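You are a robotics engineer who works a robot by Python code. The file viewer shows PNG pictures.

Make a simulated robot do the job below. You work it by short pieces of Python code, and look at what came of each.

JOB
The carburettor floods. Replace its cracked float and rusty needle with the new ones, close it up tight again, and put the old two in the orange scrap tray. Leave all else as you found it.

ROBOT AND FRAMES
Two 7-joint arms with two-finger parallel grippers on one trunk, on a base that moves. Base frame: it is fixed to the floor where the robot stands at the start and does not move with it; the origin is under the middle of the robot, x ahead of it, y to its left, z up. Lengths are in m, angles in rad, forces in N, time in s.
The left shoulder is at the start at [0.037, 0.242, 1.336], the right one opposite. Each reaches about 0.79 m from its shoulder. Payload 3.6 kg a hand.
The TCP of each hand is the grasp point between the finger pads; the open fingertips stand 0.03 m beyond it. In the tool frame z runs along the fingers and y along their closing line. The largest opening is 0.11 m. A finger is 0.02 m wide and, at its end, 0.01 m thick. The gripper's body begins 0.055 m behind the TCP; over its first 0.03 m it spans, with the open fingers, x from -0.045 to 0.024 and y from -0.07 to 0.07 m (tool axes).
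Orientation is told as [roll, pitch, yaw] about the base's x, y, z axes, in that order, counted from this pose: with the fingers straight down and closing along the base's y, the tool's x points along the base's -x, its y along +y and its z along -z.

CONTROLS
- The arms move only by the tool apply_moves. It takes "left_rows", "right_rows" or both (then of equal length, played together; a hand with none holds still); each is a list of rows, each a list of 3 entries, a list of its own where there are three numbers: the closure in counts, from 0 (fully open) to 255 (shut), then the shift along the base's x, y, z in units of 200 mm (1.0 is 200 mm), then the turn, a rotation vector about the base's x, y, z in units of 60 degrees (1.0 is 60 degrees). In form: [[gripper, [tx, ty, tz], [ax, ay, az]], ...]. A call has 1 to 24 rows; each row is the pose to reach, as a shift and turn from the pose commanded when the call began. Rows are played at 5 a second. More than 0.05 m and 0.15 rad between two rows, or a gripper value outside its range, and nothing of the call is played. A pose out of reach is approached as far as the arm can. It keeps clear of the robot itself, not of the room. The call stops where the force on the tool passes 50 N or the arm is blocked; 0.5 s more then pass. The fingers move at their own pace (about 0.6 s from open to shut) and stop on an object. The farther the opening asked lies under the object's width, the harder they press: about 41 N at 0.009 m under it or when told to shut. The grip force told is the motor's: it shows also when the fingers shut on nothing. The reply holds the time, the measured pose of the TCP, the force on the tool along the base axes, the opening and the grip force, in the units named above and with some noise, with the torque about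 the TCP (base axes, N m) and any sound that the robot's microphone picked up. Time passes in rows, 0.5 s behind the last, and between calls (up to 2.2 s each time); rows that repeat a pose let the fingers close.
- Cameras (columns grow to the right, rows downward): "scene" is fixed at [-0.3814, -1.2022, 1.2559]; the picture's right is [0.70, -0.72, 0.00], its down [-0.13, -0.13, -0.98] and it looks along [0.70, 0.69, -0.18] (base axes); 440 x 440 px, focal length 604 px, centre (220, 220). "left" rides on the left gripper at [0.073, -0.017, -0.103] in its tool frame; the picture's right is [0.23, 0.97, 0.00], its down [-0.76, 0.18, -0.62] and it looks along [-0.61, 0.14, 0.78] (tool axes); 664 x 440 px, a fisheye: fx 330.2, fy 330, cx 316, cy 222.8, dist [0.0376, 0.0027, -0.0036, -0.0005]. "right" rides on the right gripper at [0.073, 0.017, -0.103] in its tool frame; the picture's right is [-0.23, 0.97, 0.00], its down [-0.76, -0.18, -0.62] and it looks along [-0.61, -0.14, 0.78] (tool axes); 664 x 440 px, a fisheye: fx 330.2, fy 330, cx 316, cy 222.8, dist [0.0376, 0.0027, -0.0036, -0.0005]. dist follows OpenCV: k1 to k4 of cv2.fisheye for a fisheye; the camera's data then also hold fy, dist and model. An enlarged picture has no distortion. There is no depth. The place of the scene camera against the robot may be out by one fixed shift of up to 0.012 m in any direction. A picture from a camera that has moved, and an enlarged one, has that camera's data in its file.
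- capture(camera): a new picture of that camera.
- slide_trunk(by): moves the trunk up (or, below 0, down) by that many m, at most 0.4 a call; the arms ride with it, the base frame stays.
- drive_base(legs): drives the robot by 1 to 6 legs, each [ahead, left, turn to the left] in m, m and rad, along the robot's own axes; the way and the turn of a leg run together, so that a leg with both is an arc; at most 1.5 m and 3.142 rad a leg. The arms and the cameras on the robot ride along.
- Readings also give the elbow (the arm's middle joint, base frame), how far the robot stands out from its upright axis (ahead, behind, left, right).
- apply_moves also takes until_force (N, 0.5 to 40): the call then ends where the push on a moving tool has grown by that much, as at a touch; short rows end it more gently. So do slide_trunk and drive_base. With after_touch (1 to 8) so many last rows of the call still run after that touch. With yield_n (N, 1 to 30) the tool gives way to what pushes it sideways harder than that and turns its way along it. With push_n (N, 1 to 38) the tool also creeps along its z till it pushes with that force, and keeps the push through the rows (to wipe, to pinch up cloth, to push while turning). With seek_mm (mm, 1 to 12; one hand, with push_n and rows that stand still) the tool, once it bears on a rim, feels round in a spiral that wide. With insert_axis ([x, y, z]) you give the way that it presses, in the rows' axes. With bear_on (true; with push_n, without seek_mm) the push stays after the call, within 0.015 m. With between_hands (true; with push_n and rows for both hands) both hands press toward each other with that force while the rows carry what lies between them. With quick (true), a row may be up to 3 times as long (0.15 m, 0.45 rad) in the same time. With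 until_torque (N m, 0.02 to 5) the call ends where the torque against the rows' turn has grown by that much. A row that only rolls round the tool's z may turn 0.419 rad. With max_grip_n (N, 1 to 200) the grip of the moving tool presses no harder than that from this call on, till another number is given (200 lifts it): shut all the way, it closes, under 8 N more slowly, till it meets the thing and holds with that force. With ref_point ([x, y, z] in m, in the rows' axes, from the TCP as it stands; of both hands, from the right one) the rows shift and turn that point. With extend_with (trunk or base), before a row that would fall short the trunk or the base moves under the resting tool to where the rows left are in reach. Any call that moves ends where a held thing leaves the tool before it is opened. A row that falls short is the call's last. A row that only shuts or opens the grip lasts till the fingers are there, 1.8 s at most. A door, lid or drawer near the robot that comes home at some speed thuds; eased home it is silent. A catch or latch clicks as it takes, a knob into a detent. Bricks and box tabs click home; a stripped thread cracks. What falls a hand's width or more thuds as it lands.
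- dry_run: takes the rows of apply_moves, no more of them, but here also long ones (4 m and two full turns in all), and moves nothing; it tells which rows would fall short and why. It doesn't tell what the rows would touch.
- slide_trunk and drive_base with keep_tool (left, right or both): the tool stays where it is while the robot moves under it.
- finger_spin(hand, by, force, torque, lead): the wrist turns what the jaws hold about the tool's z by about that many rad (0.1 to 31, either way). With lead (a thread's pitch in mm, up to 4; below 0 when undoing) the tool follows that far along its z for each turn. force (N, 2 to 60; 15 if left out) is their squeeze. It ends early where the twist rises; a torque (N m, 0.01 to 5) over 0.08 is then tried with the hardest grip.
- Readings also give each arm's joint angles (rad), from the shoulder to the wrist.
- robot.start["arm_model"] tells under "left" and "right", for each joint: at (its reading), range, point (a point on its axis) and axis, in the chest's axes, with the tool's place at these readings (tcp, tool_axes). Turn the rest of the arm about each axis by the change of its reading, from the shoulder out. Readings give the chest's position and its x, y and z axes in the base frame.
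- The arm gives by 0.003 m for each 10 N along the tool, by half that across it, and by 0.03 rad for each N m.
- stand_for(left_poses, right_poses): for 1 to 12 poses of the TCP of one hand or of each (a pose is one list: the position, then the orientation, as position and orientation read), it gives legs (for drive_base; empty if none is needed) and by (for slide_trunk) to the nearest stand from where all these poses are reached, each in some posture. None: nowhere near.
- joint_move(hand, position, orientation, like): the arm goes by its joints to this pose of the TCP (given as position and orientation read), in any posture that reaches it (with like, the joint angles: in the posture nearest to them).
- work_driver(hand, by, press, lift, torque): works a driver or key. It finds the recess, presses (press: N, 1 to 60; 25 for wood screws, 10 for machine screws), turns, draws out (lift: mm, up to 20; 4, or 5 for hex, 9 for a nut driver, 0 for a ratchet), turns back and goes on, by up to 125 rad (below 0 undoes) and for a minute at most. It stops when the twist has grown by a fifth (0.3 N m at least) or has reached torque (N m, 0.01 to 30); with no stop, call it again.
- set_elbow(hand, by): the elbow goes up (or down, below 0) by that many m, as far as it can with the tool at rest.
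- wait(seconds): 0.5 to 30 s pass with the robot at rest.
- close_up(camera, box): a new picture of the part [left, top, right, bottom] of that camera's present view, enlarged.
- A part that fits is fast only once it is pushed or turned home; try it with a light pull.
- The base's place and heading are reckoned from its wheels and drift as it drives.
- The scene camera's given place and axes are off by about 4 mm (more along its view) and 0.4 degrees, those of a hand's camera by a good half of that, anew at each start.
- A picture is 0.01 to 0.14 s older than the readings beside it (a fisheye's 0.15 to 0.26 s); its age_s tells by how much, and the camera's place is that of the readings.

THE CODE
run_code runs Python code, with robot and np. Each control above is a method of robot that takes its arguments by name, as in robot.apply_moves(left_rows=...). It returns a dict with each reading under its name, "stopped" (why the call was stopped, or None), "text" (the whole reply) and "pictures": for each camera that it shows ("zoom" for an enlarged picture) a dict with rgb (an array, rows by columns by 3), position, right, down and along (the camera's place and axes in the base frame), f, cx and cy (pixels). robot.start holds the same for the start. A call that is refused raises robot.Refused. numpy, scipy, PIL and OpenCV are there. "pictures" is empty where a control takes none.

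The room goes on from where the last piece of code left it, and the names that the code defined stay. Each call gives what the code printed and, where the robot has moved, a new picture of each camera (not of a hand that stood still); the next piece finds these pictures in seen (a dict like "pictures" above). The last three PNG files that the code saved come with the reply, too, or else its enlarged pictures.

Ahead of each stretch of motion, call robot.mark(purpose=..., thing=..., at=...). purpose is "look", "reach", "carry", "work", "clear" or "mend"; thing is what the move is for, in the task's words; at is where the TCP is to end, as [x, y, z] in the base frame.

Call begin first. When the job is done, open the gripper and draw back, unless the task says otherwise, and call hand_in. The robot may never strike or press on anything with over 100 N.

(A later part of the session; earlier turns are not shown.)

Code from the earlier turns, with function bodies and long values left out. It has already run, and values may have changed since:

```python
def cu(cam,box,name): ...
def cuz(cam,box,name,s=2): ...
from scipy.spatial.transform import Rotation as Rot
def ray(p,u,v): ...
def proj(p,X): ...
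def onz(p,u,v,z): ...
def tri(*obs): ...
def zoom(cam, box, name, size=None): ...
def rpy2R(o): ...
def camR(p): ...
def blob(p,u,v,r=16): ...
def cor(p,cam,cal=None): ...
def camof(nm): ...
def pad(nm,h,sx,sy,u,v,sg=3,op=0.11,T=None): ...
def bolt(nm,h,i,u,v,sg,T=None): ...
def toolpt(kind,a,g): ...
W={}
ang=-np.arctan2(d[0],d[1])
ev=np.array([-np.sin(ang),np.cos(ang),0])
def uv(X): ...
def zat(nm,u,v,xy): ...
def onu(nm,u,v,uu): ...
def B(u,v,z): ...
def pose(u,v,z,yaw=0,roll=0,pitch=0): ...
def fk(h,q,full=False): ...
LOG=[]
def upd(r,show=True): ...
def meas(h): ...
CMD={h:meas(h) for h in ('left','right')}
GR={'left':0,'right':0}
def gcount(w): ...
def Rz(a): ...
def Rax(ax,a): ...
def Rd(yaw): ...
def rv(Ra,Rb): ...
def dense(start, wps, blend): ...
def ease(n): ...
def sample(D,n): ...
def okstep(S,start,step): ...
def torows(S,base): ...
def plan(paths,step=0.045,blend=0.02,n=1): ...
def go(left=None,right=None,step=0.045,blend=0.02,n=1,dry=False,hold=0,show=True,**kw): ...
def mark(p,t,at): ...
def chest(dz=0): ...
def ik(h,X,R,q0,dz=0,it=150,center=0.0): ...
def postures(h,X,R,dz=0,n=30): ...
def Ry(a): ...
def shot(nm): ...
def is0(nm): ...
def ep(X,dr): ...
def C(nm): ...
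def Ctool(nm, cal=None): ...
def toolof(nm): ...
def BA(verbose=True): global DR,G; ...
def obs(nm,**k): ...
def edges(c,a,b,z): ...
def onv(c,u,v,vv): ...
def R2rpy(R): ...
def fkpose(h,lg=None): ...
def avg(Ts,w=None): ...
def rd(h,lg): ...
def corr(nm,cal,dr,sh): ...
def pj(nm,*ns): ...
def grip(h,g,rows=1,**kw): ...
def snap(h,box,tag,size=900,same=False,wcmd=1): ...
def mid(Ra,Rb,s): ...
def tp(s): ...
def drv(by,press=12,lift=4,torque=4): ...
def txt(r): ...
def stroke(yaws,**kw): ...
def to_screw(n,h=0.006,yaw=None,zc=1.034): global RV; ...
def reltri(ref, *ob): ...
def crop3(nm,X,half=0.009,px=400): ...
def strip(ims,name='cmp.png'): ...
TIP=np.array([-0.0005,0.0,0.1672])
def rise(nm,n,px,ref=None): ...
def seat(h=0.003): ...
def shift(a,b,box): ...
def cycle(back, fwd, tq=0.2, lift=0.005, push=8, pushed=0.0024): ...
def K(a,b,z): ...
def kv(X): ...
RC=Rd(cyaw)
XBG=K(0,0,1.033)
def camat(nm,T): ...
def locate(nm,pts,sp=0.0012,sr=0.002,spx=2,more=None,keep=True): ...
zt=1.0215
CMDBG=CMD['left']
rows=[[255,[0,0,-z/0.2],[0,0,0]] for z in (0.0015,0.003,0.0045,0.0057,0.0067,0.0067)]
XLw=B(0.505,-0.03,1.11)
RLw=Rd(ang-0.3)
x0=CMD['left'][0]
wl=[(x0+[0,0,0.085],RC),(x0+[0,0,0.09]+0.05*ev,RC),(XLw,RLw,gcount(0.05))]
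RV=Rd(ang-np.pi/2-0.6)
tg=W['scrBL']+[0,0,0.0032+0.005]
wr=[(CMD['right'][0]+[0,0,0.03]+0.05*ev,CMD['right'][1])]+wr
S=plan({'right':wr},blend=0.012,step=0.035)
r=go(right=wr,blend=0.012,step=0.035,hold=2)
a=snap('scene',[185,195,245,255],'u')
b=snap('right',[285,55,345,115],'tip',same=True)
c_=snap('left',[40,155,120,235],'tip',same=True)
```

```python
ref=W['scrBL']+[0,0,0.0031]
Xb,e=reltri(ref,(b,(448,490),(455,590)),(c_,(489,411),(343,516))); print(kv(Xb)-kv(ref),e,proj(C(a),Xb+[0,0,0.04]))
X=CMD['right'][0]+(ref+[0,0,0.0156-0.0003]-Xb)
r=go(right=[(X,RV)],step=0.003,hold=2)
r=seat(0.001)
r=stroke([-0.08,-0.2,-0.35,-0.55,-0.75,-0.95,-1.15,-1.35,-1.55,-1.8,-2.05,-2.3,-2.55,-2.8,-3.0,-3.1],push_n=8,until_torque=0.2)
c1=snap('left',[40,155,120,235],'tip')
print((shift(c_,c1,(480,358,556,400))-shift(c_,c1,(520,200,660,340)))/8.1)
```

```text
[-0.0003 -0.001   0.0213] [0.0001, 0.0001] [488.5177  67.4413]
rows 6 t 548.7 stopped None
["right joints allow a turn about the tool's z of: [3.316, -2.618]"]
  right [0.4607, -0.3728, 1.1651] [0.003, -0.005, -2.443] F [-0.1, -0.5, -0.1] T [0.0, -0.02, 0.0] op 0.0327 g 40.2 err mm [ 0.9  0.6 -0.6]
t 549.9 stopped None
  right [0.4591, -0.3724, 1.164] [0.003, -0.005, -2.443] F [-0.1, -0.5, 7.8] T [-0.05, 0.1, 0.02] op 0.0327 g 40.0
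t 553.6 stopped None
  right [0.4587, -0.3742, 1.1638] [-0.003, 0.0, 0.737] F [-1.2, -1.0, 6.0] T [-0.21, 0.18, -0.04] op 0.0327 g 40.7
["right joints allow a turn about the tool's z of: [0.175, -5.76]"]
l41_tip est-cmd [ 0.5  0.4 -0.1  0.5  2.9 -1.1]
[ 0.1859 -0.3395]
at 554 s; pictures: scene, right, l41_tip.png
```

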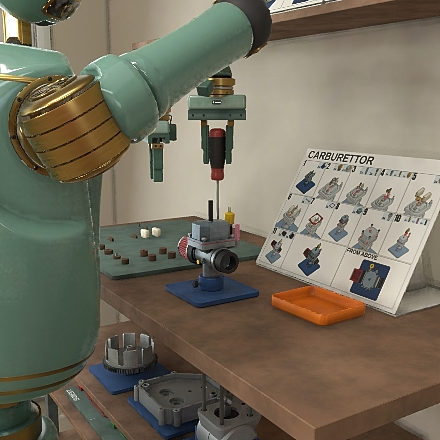

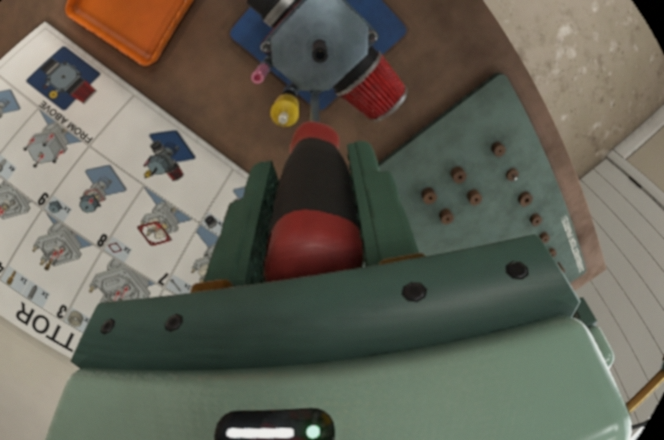

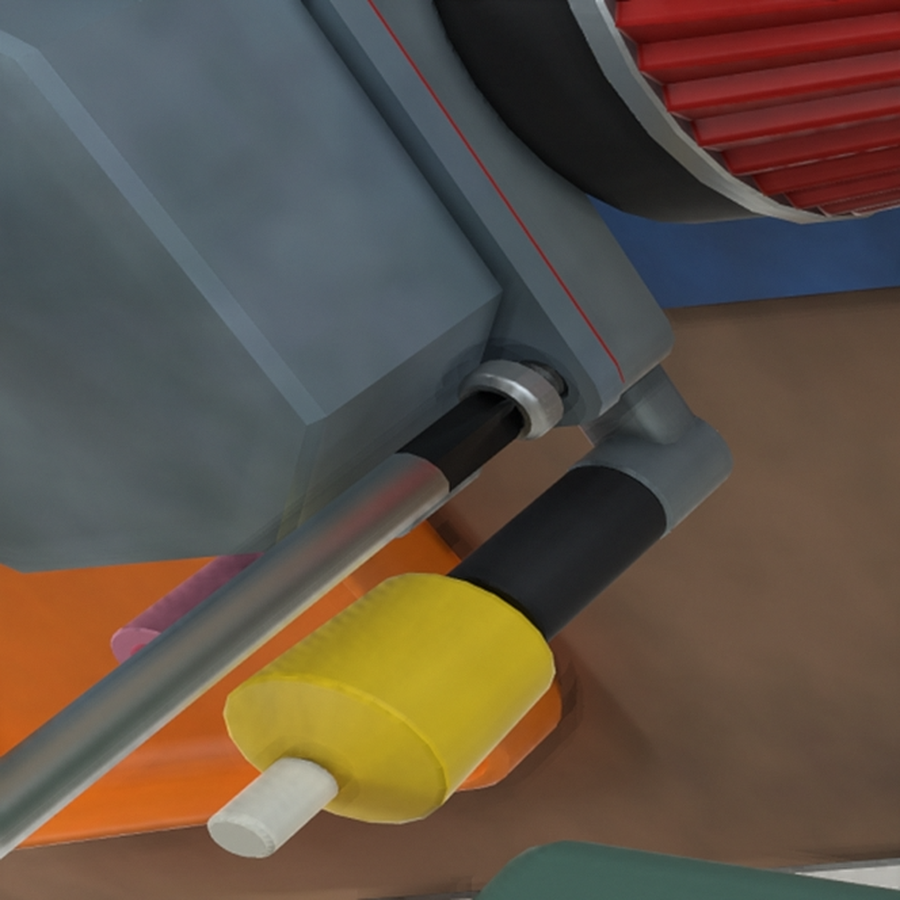

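```python
ys=[0.15,0.45,0.85,1.25,1.65,2.05,2.35,2.55,2.7,2.85,3.0,3.15,3.3,3.45,3.6,3.8,4.1,4.45,4.8,5.1,5.3]
r=stroke(ys,push_n=6,until_torque=0.15)
c2=snap('left',[40,155,120,235],'tip')
print((shift(c_,c2,(480,358,556,400))-shift(c_,c2,(520,200,660,340)))/8.1)
```

```text
t 558.3 stopped None
  right [0.4592, -0.3735, 1.1623] [-0.005, 0.003, -0.242] F [-1.9, -0.5, 4.9] T [0.01, 0.19, 0.0] op 0.0327 g 40.4
["right joints allow a turn about the tool's z of: [5.411, -0.524]"]
l42_tip est-cmd [ 0.   1.2  0.   0.2  1.8 -1.4]
[0.4801 0.2138]
at 558 s; pictures: scene, right, l42_tip.png
```

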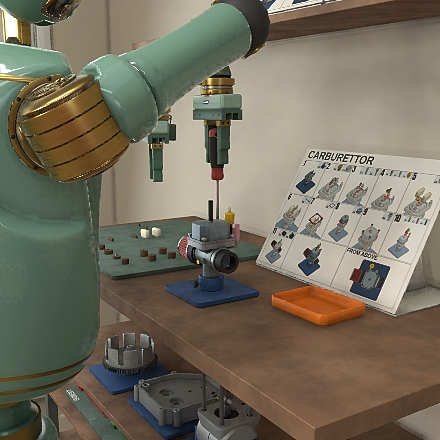

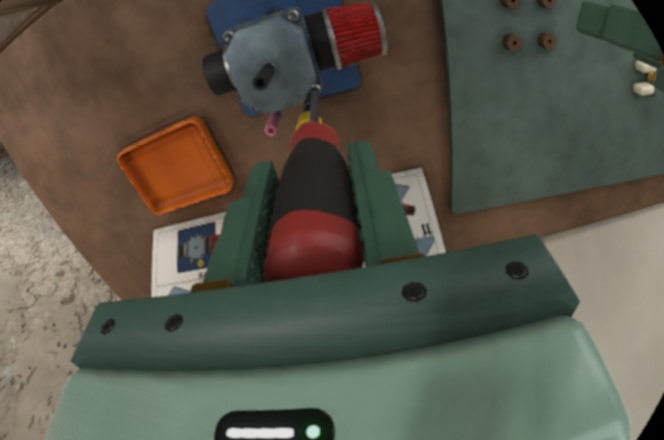

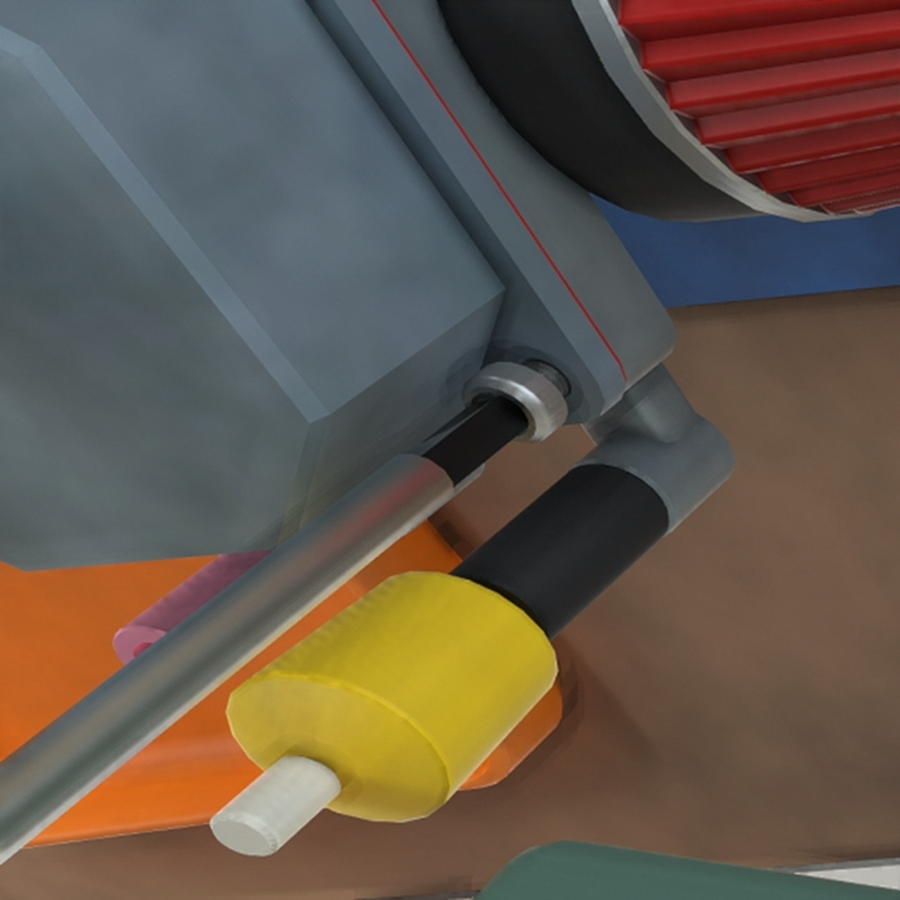

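```python
x0=CMD['right'][0]; Rr0=CMD['right'][1]
RP=Rd(ang); XP=B(0.47,-0.53,1.24)
mark('clear','screwdriver',XP)
r=go(right=[(x0+[0,0,0.02],Rr0)],step=0.008,show=False)
wr=[(x0+[0,0,0.09],Rr0),(XP+[0,0,0.01],RP)]
XBG=K(0.001,0,1.033)
wl=[(CMD['left'][0]+[0,0,0.025],RLw,gcount(0.06)),(K(0,0.06,1.13),RC,gcount(0.075)),(K(0,0,1.125),RC),(XBG+[0,0,0.03],RC)]
S=plan({'left':wl,'right':wr},blend=0.015,step=0.035)
print([(round(float(np.linalg.norm((a_[0]-b_[0])[:2])),2),round(float(b_[0][2]-0.167),3)) for a_,b_ in zip(S['left'],S['right'])])
```

```text
[(0.21, 1.025), (0.21, 1.041), (0.19, 1.067), (0.18, 1.086), (0.18, 1.086), (0.18, 1.085), (0.18, 1.085), (0.19, 1.085), (0.19, 1.084), (0.19, 1.084), (0.22, 1.084), (0.24, 1.083), (0.26, 1.083), (0.27, 1.083)]
at 560 s; pictures: scene, right
```

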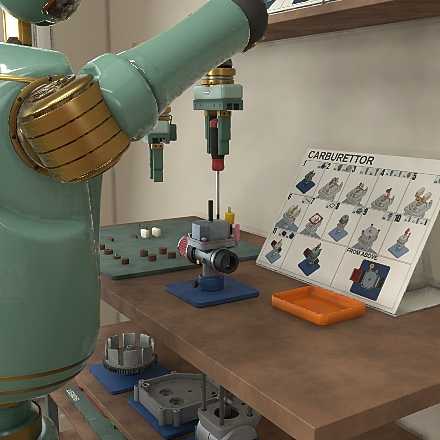

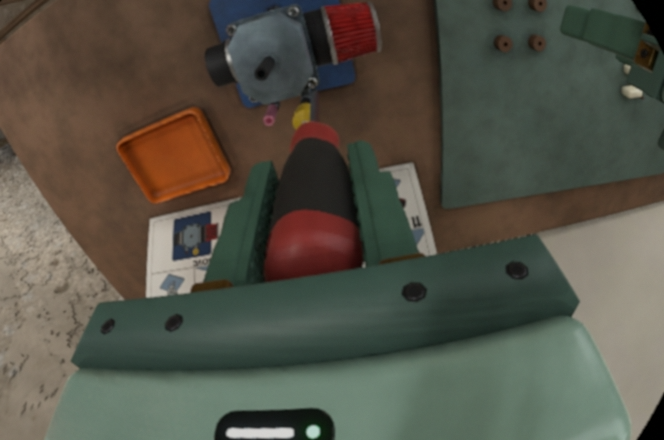

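```python
def play(S,hold=0,show=True,**kw):
    N=max(len(v) for v in S.values())+hold
    S={h:v+[v[-1]]*(N-len(v)) for h,v in S.items()}
    nch=-(-N//24); sz=-(-N//nch)
    for i in range(0,N,sz):
        r=robot.apply_moves(**{h+'_rows':torows(S[h][i:i+sz],CMD[h]) for h in S},**kw); upd(r,False)
        for h in S:
            e=S[h][i:i+sz][-1]; GR[h]=int(round(e[2])); CMD[h]=meas(h) if r['stopped'] else (e[0],e[1])
        if r['stopped']: break
    if show:
        print('rows',N,'t',r['time_s'],'stopped',r['stopped'],[l for l in txt(r) if 'joints allow' not in l])
        for h in S: print(' ',h,r[h+'_position'],r[h+'_orientation'],'F',r[h+'_wrist_force'],'T',r[h+'_wrist_torque'],'op',r[h+'_opening'],'g',r[h+'_grip_force'],'err mm',np.round((meas(h)[0]-CMD[h][0])*1000,1))
    return r
def still(h,n): return [(CMD[h][0],CMD[h][1],GR[h])]*n
def line(a,b,n,R,g): return [(a+(b-a)*s,R,g) for s in ease(n)]
Sr=plan({'right':wr},blend=0.015,step=0.04)['right']; Sl=plan({'left':wl},blend=0.015,step=0.04)['left']
Sl=still('left',3)+Sl+[(XBG+[0,0,z],RC,gcount(0.075)) for z in (0.017,0.008,0.003,0.0)]
mark('reach','float bowl',XBG)
r=play({'left':Sl,'right':Sr},hold=1)
b=snap('left',[170,60,470,300],'bowl')
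for X in (K(-0.0335,-0.0142,zt),K(-0.0335,0.0142,zt),W['pink']): print(proj(C(b),X))
```

```text
rows 20 t 563.7 stopped None []
  left [0.4253, -0.3952, 1.0319] [-0.001, 0.001, -0.236] F [0.8, 0.4, 1.0] T [-0.04, -0.01, -0.04] op 0.0748 g 0.0 err mm [ 1.7 -2.3 -1.1]
  right [0.315, -0.6355, 1.247] [0.006, -0.001, -0.27] F [0.8, -0.1, -1.0] T [0.02, 0.03, 0.01] op 0.0327 g 40.5 err mm [ 2.6  0.3 -3. ]
l43_bowl est-cmd [ 1.6 -1.  -0.3  1.6  1.1 -0.7]
[384.0967 275.4743]
[593.9545 324.5128]
[292.4404 688.1231]
at 564 s; pictures: scene, right, left, l43_bowl.png
```

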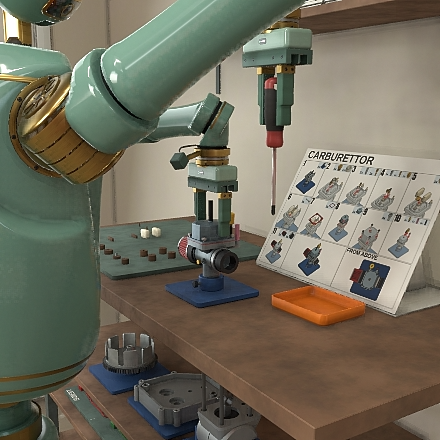

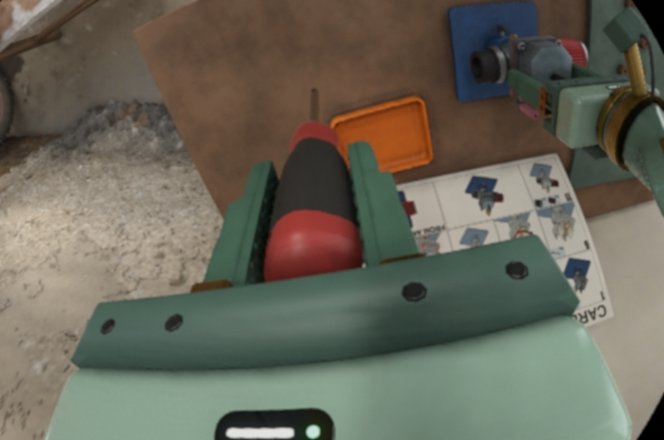

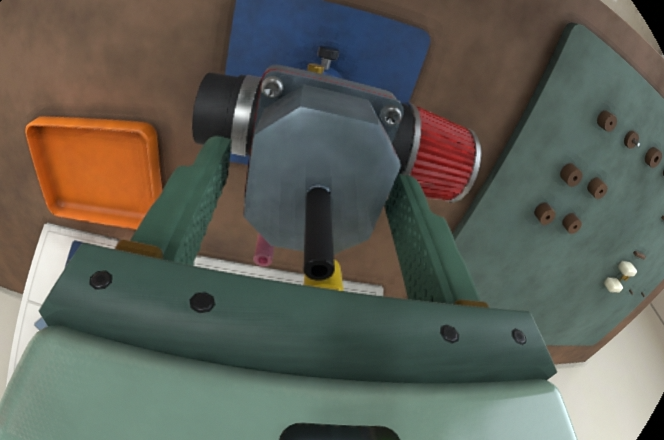

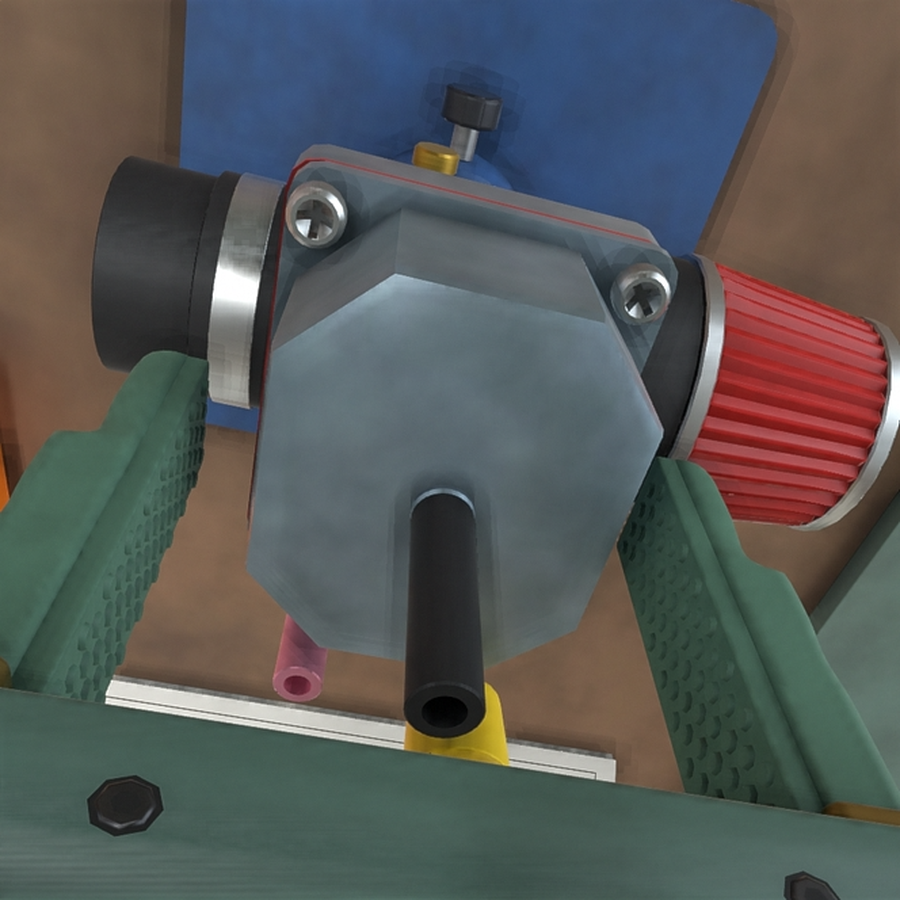

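```python
Tn=locate(b,[(K(-0.0335,-0.0142,zt),(395,273)),(K(-0.0335,0.0142,zt),(603,322)),(K(-0.0195,0.0284,zt),(664,431)),(K(0.0197,0.0284,zt),(577,631)),(K(0.0197,-0.0284,zt),(247,567)),(K(-0.0195,-0.0284,zt),(271,346))])
print(kv(Tn[0]),rv(RC,Tn[1]))
d=K(0.0,0,1.0325)-Tn[0]
r=go(left=[(CMD['left'][0]+d,RC)],hold=2)
b=snap('left',[170,60,470,300],'bowl')
```

```text
locate d [ 0.3 -1.4  0.9 -0.7 -0.2 -0. ] res [ 0.3 -2.3  0.9 -2.3 -1.2  1.7 -1.9 -1.4 -1.   3.3  1.8  1.9]
[ 0.0029 -0.0017  1.0337] [ 0.001   0.0008 -0.0007]
rows 3 t 564.4 stopped None
["left joints allow a turn about the tool's z of: [5.585, -1.745]"]
  left [0.4223, -0.391, 1.0315] [-0.001, 0.003, -0.235] F [-0.5, -0.6, -0.4] T [-0.02, 0.01, 0.0] op 0.0748 g 0.0 err mm [ 1.1 -0.5 -0.3]
l44_bowl est-cmd [ 0.5 -0.9  0.1  0.1  2.6  0.2]
at 564 s; pictures: scene, left, l44_bowl.png
```

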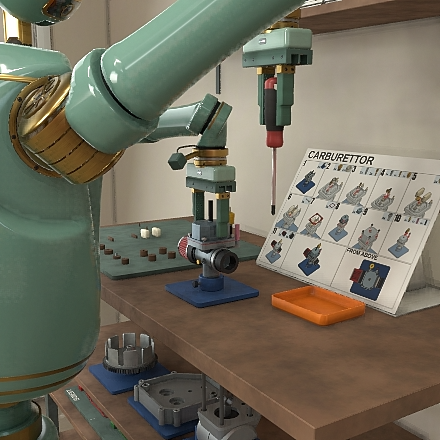

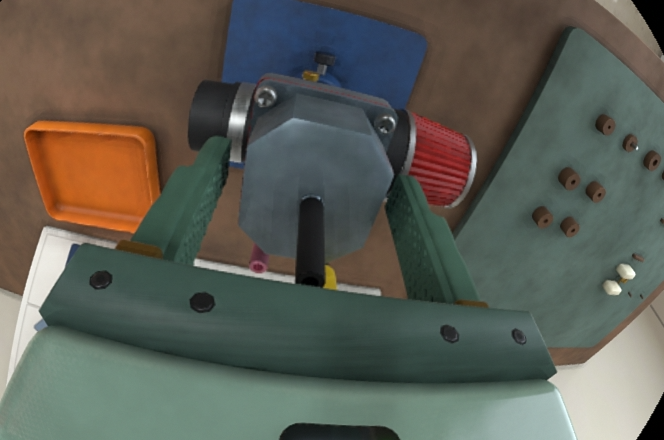

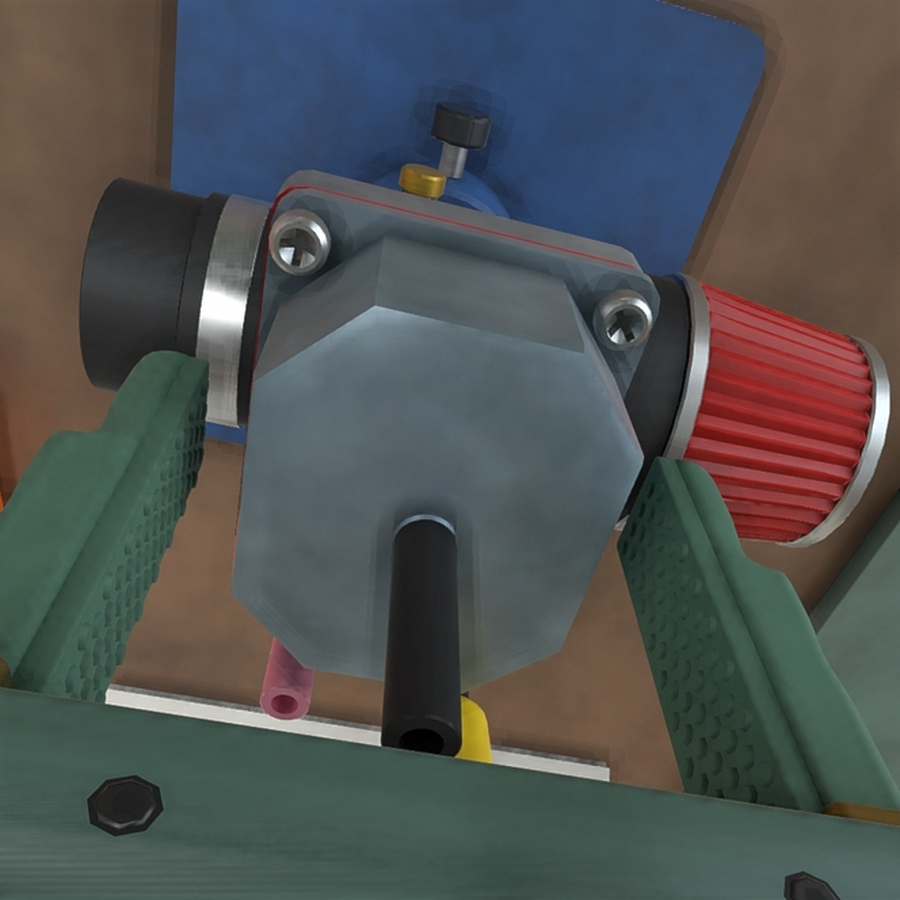

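```python
r=grip('left',255,rows=1,max_grip_n=35)
bB0=snap('left',[170,60,470,300],'bowl'); CMDBG=CMD['left']
mark('carry','float bowl',CMD['left'][0]+[0,0,0.014])
r=go(left=[(CMD['left'][0]+[0,0,0.014],RC)],step=0.0025,until_force=7)
a=snap('scene',[180,195,245,260],'bowl')
```

```text
t 565.6 stopped None
  left [0.422, -0.3917, 1.0328] [-0.006, -0.004, -0.237] F [0.5, -1.9, 0.2] T [-0.03, 0.02, 0.01] op 0.0572 g 32.4
l45_bowl est-cmd [ 0.  -0.6  0.8 -4.9 -1.7 -1. ]
rows 9 t 567.5 stopped None
["left joints allow a turn about the tool's z of: [5.585, -1.745]"]
  left [0.421, -0.3921, 1.045] [-0.004, -0.004, -0.237] F [-0.5, 0.0, -0.6] T [0.01, 0.0, 0.02] op 0.0572 g 32.8 err mm [-0.2 -1.6 -0.8]
s46_bowl
at 568 s; pictures: scene, left, l45_bowl.png, s46_bowl.png
```

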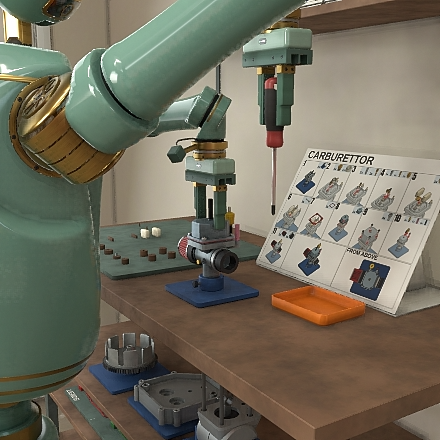

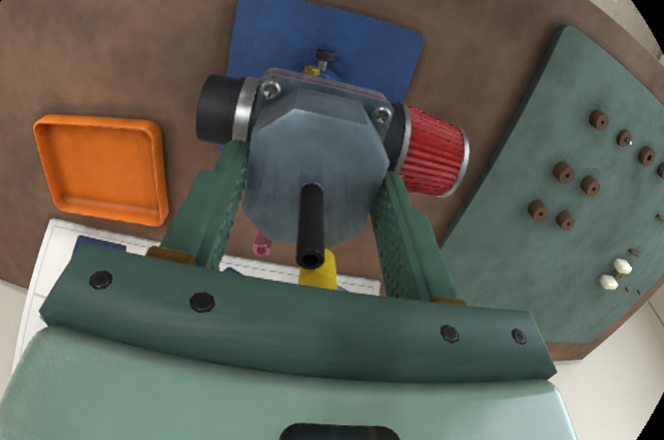

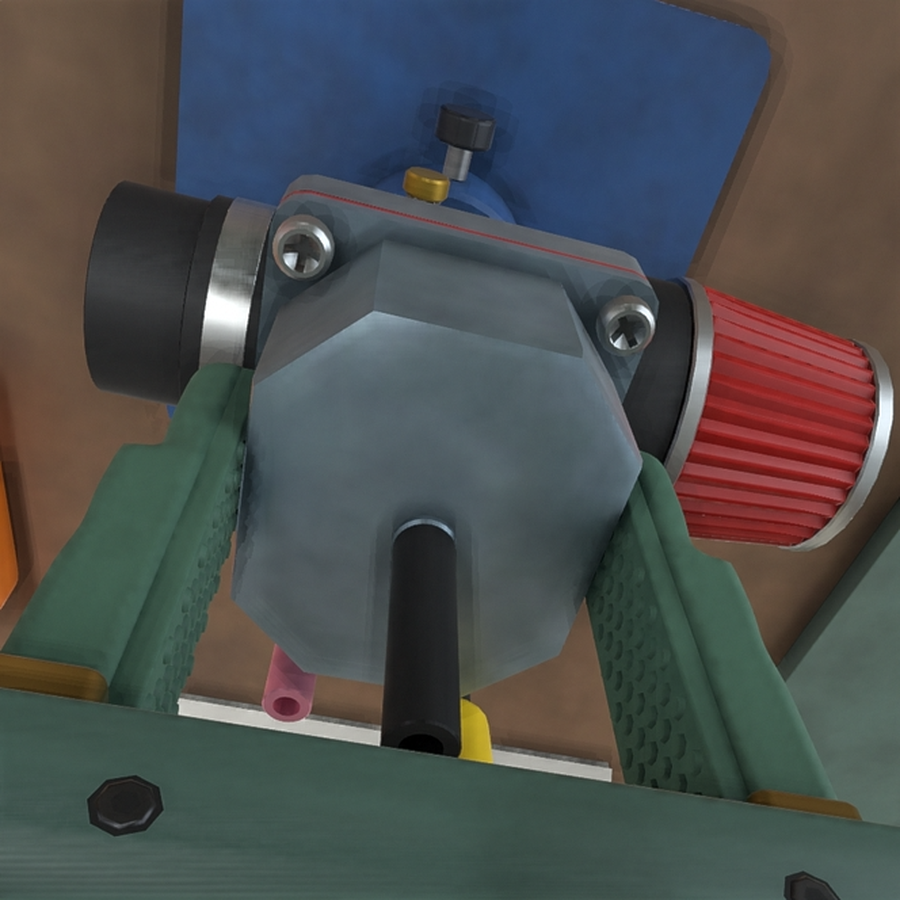

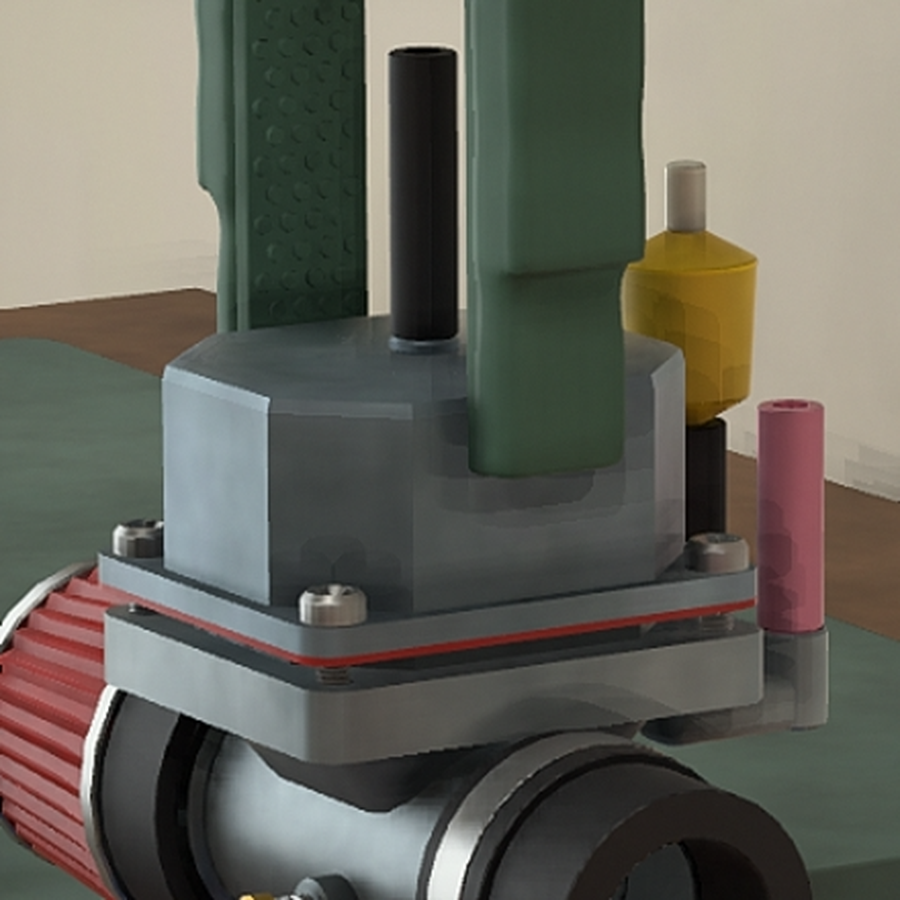

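```python
print(LOG[-1]['text'])
r=upd(robot.wait(seconds=1.0),'left'); print(txt(r))
a1=snap('scene',[183,215,243,255],'bowl',1100)
b=snap('left',[170,40,470,300],'bowl',same=True)
c_=snap('right',[480,10,600,130],'bowl',same=True)
```

```text
time_s: 567.5
left_position: [0.421, -0.3921, 1.045]
left_orientation: [-0.004, -0.004, -0.237]
left_wrist_force: [-0.5, 0.0, -0.6]
left_wrist_torque: [0.01, 0.0, 0.02]
left_opening: 0.0572
left_grip_force: 32.8
left_joint angles: [1.644, 0.428, -1.47, 1.873, 2.236, -2.037, 2.128]
left_elbow: [0.4229, -0.1017, 1.2135]
right_position: [0.3152, -0.6356, 1.247]
right_orientation: [0.006, -0.001, -0.27]
right_wrist_force: [0.3, -1.0, -1.6]
right_wrist_torque: [0.01, 0.01, -0.01]
right_opening: 0.0327
right_grip_force: 40.2
right_joint angles: [2.531, 0.784, -1.876, 1.946, -1.599, 2.032, -2.693]
right_elbow: [0.1097, -0.8384, 1.3948]
left joints allow a turn about the tool's z of: [5.585, -1.745]
trunk travel left (down, up): [-0.337, 0.426]
robot x, y, heading: [-0.0049, -0.3492, -0.234]
stands out: [0.483, 0.304, 0.403, 0.512]
chest position: [0.0362, -0.3624, 1.2226]
chest axes: [[0.9646, -0.2357, -0.1179], [0.2374, 0.9714, 0.0002], [0.1145, -0.0282, 0.993]]
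t 568.5 stopped None
  left [0.4211, -0.392, 1.0448] [-0.004, -0.002, -0.237] F [-1.2, 0.0, -1.0] T [0.01, 0.0, 0.0] op 0.0572 g 32.1
[]
s47_bowl
l47_bowl est-cmd [ 0.1 -0.7 -0.6 -3.7 -1.3  0.1]
r47_bowl est-cmd [ 3.5  0.9 -3.1  4.5 -2.1  0.2]
at 569 s; pictures: scene, s47_bowl.png, l47_bowl.png, r47_bowl.png
```

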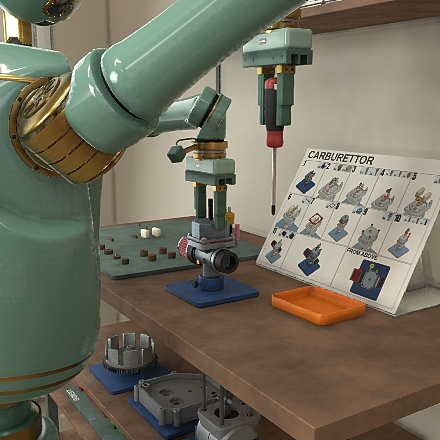

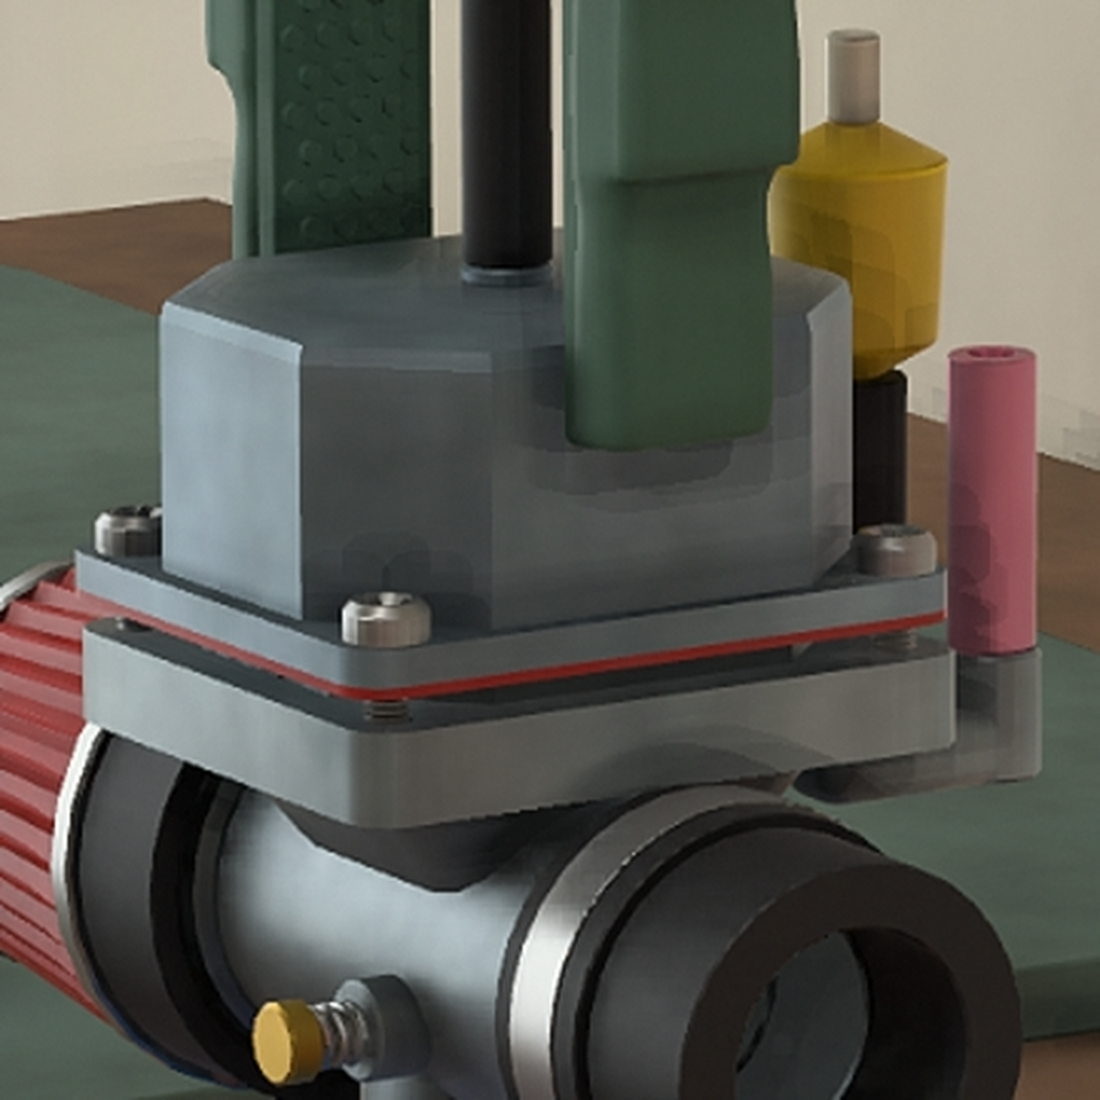

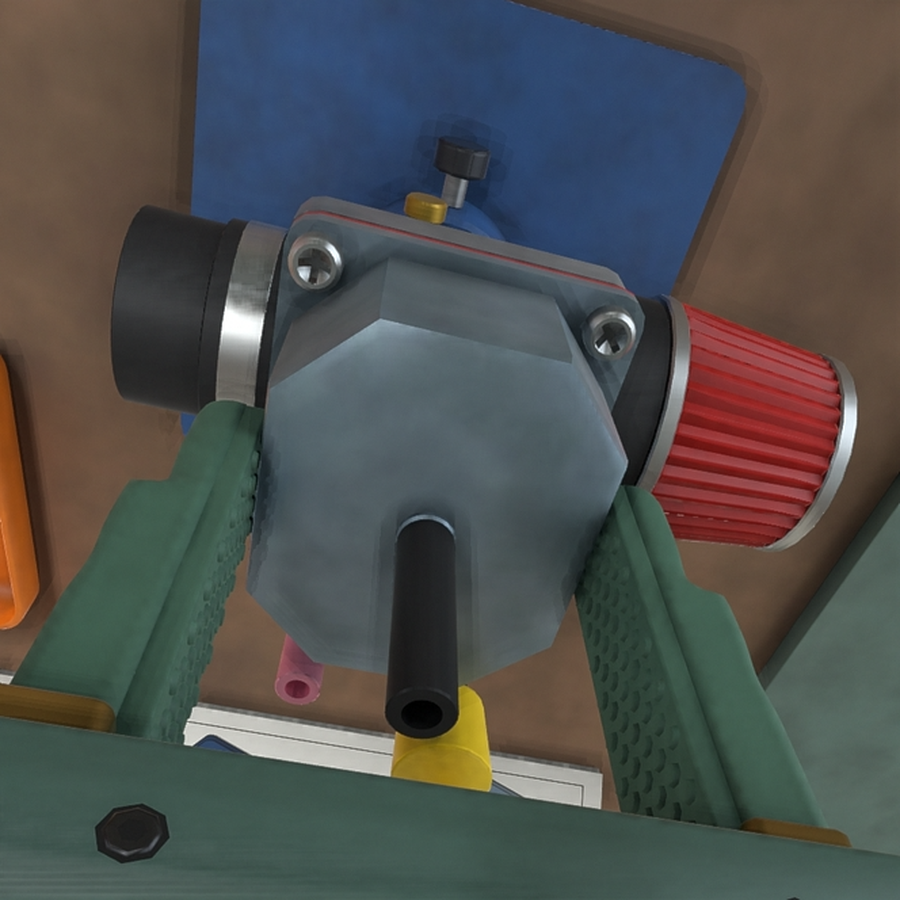

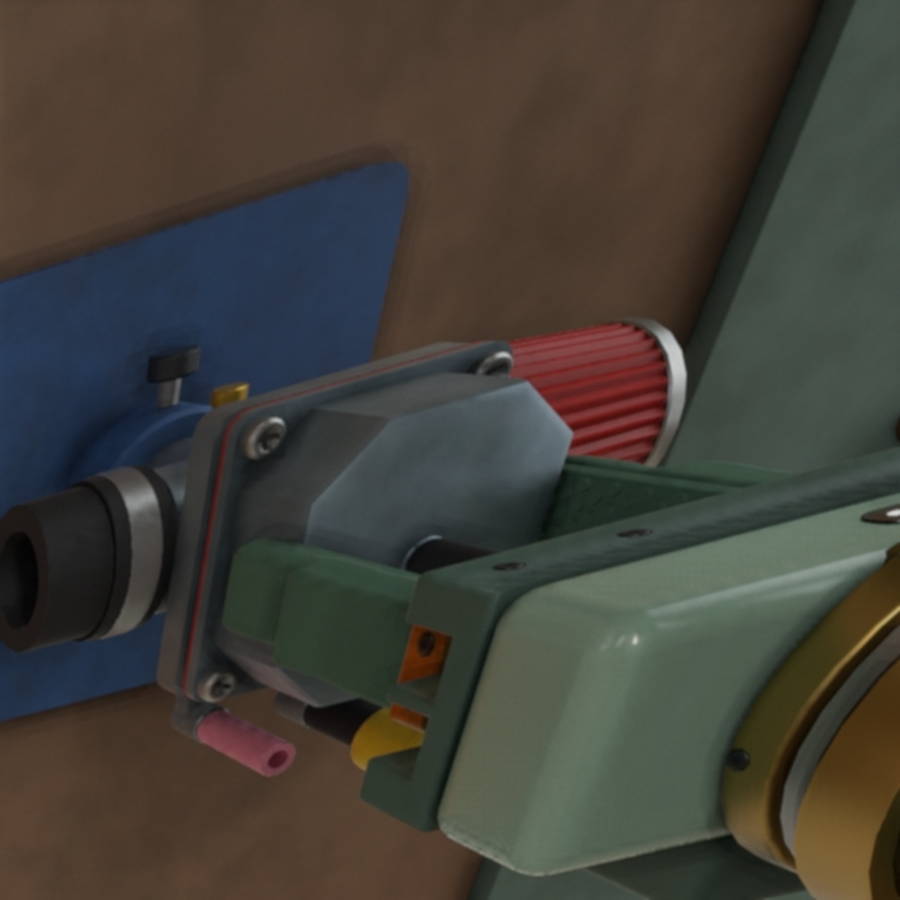

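```python
r=go(left=[(CMD['left'][0]+[0,0,0.007],RC)],step=0.0012,until_force=4)
a2=snap('scene',[183,210,243,250],'bowl',1100)
```

```text
rows 9 t 570.5 stopped None
["left joints allow a turn about the tool's z of: [5.585, -1.745]"]
  left [0.4221, -0.3921, 1.0526] [-0.004, -0.002, -0.237] F [0.5, -0.6, -2.0] T [0.01, -0.02, 0.05] op 0.0572 g 32.3 err mm [ 0.9 -1.6 -0.2]
s48_bowl
at 571 s; pictures: scene, left, s48_bowl.png
```

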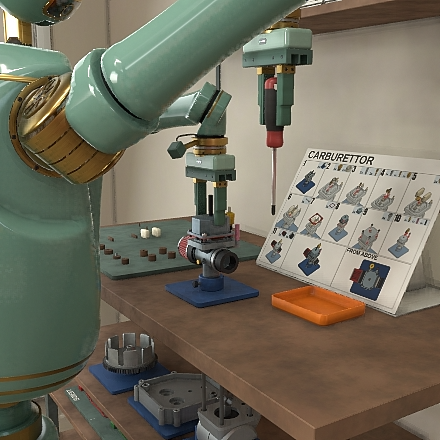

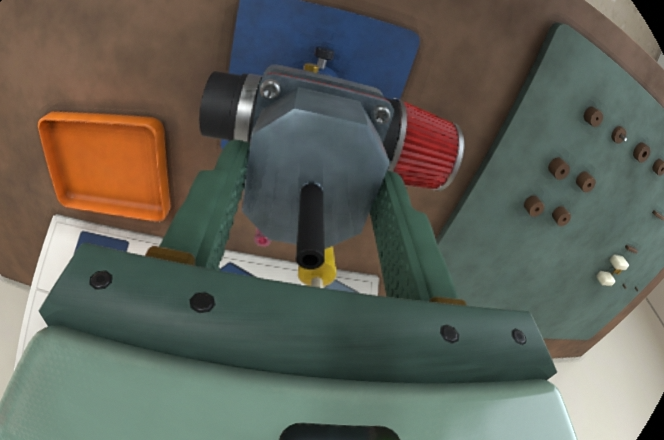

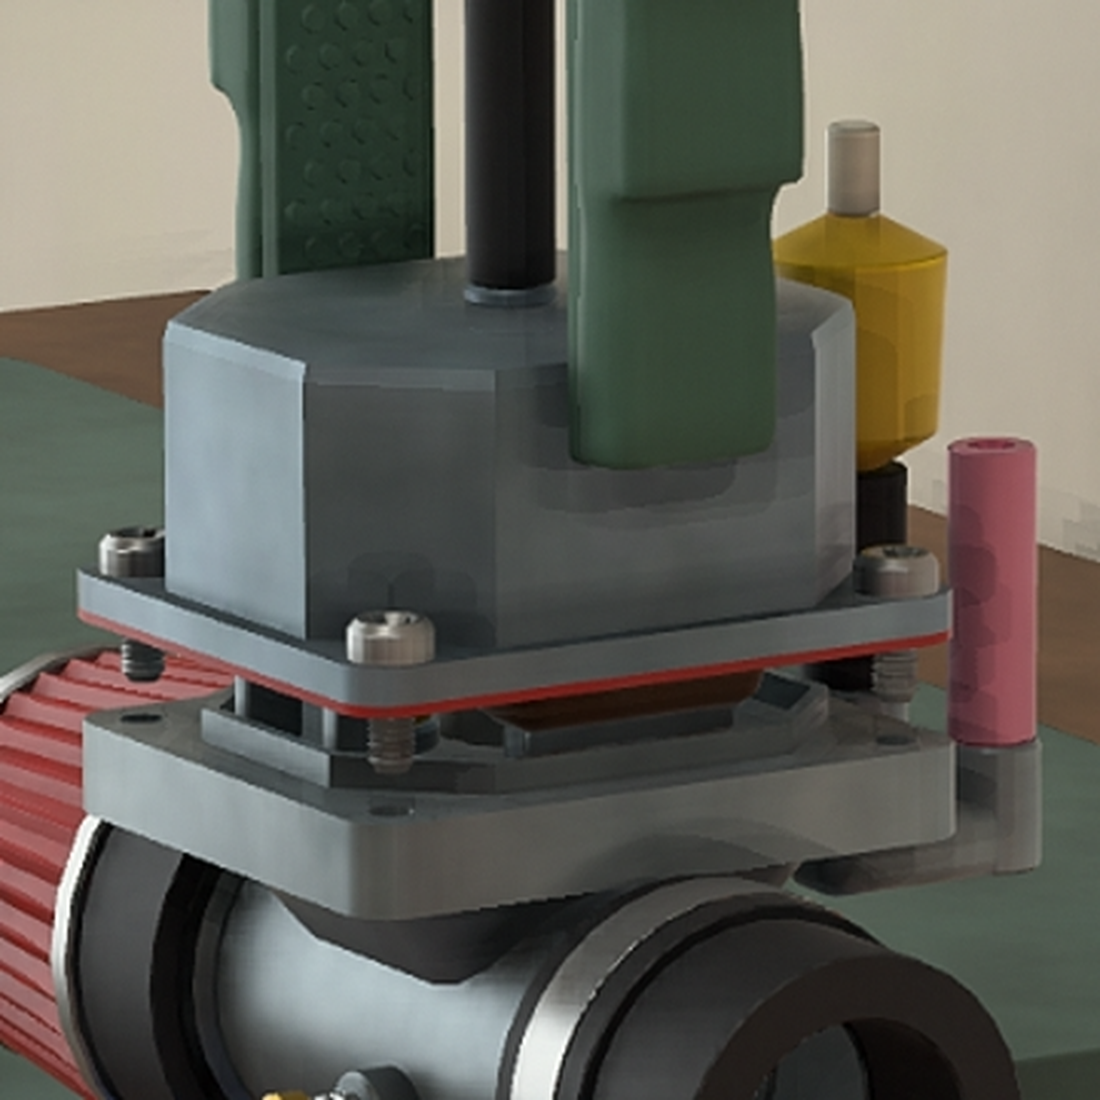

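```python
HC=(W['sh_a']+W['sh_b']+W['sh_c']+W['sh_d'])/4
RBR=Rd(ang-np.pi/4); XBR=np.r_[HC[:2],0.9574]
x0=CMD['left'][0]
mark('carry','float bowl',XBR)
r=go(left=[(x0+[0,0,0.036],RC)],step=0.008)
a2=snap('scene',[178,195,248,265],'open',1100)
```

```text
rows 8 t 572.5 stopped None
["left joints allow a turn about the tool's z of: [5.585, -1.745]"]
  left [0.4232, -0.3921, 1.0893] [-0.004, -0.002, -0.237] F [-0.1, 0.9, -1.1] T [-0.03, 0.0, 0.03] op 0.0572 g 32.0 err mm [ 2.  -1.6  0.5]
s49_open
at 573 s; pictures: scene, left, s49_open.png
```

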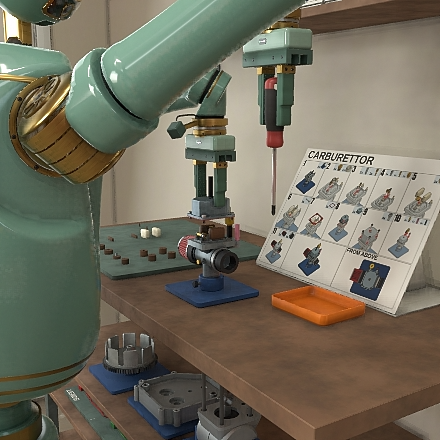

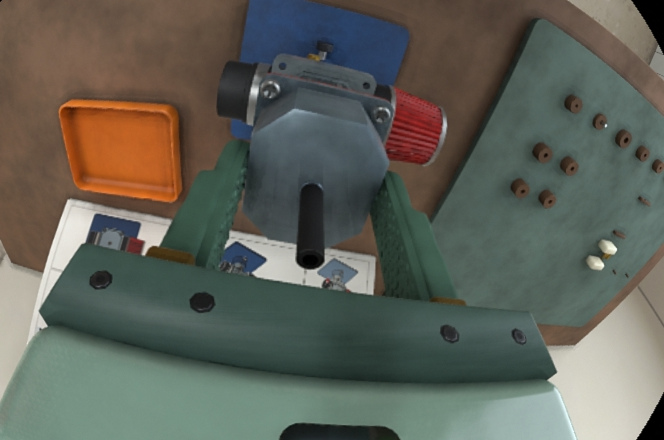

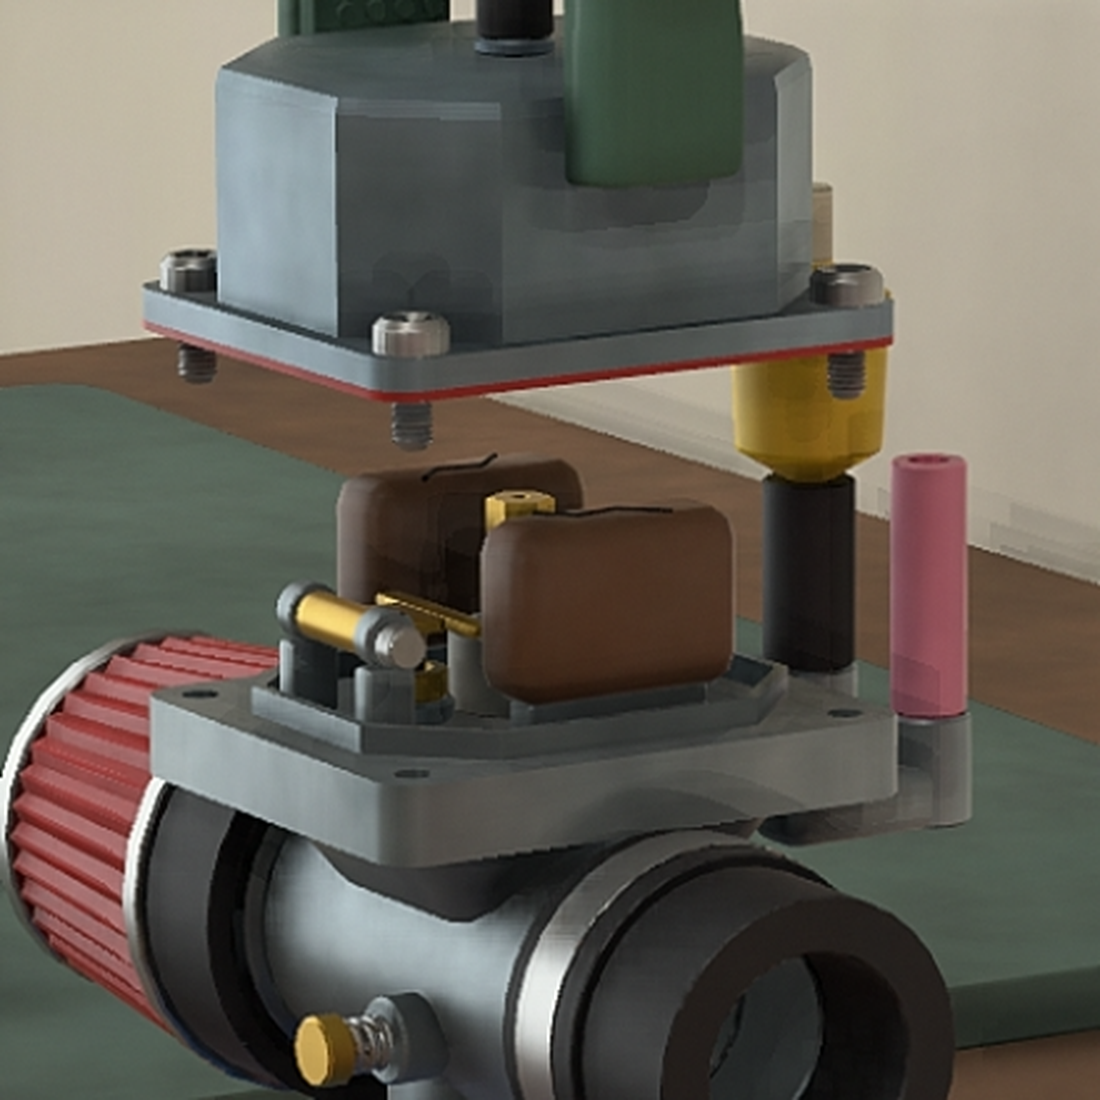

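```python
x0=CMD['left'][0]
r=go(left=[(x0+[0,0,0.005]+0.09*ev,RC),(XBR+[0,0,0.06],RBR),(XBR+[0,0,0.008],RBR)],step=0.028,blend=0.025,hold=1)
b=snap('left',[170,40,470,300],'rest')
a=snap('scene',[125,195,205,275],'rest',same=True)
```

```text
rows 18 t 576.3 stopped None
["left joints allow a turn about the tool's z of: [3.84, -2.443]"]
  left [0.5104, -0.1257, 0.9641] [-0.001, 0.001, -1.052] F [-0.9, 0.1, -1.9] T [0.01, -0.01, 0.01] op 0.0572 g 32.4 err mm [ 0.2 -2.2 -1.3]
l50_rest est-cmd [ 0.7 -1.5 -0.4  0.9  1.   1.6]
s50_rest
at 576 s; pictures: scene, left, l50_rest.png, s50_rest.png
```

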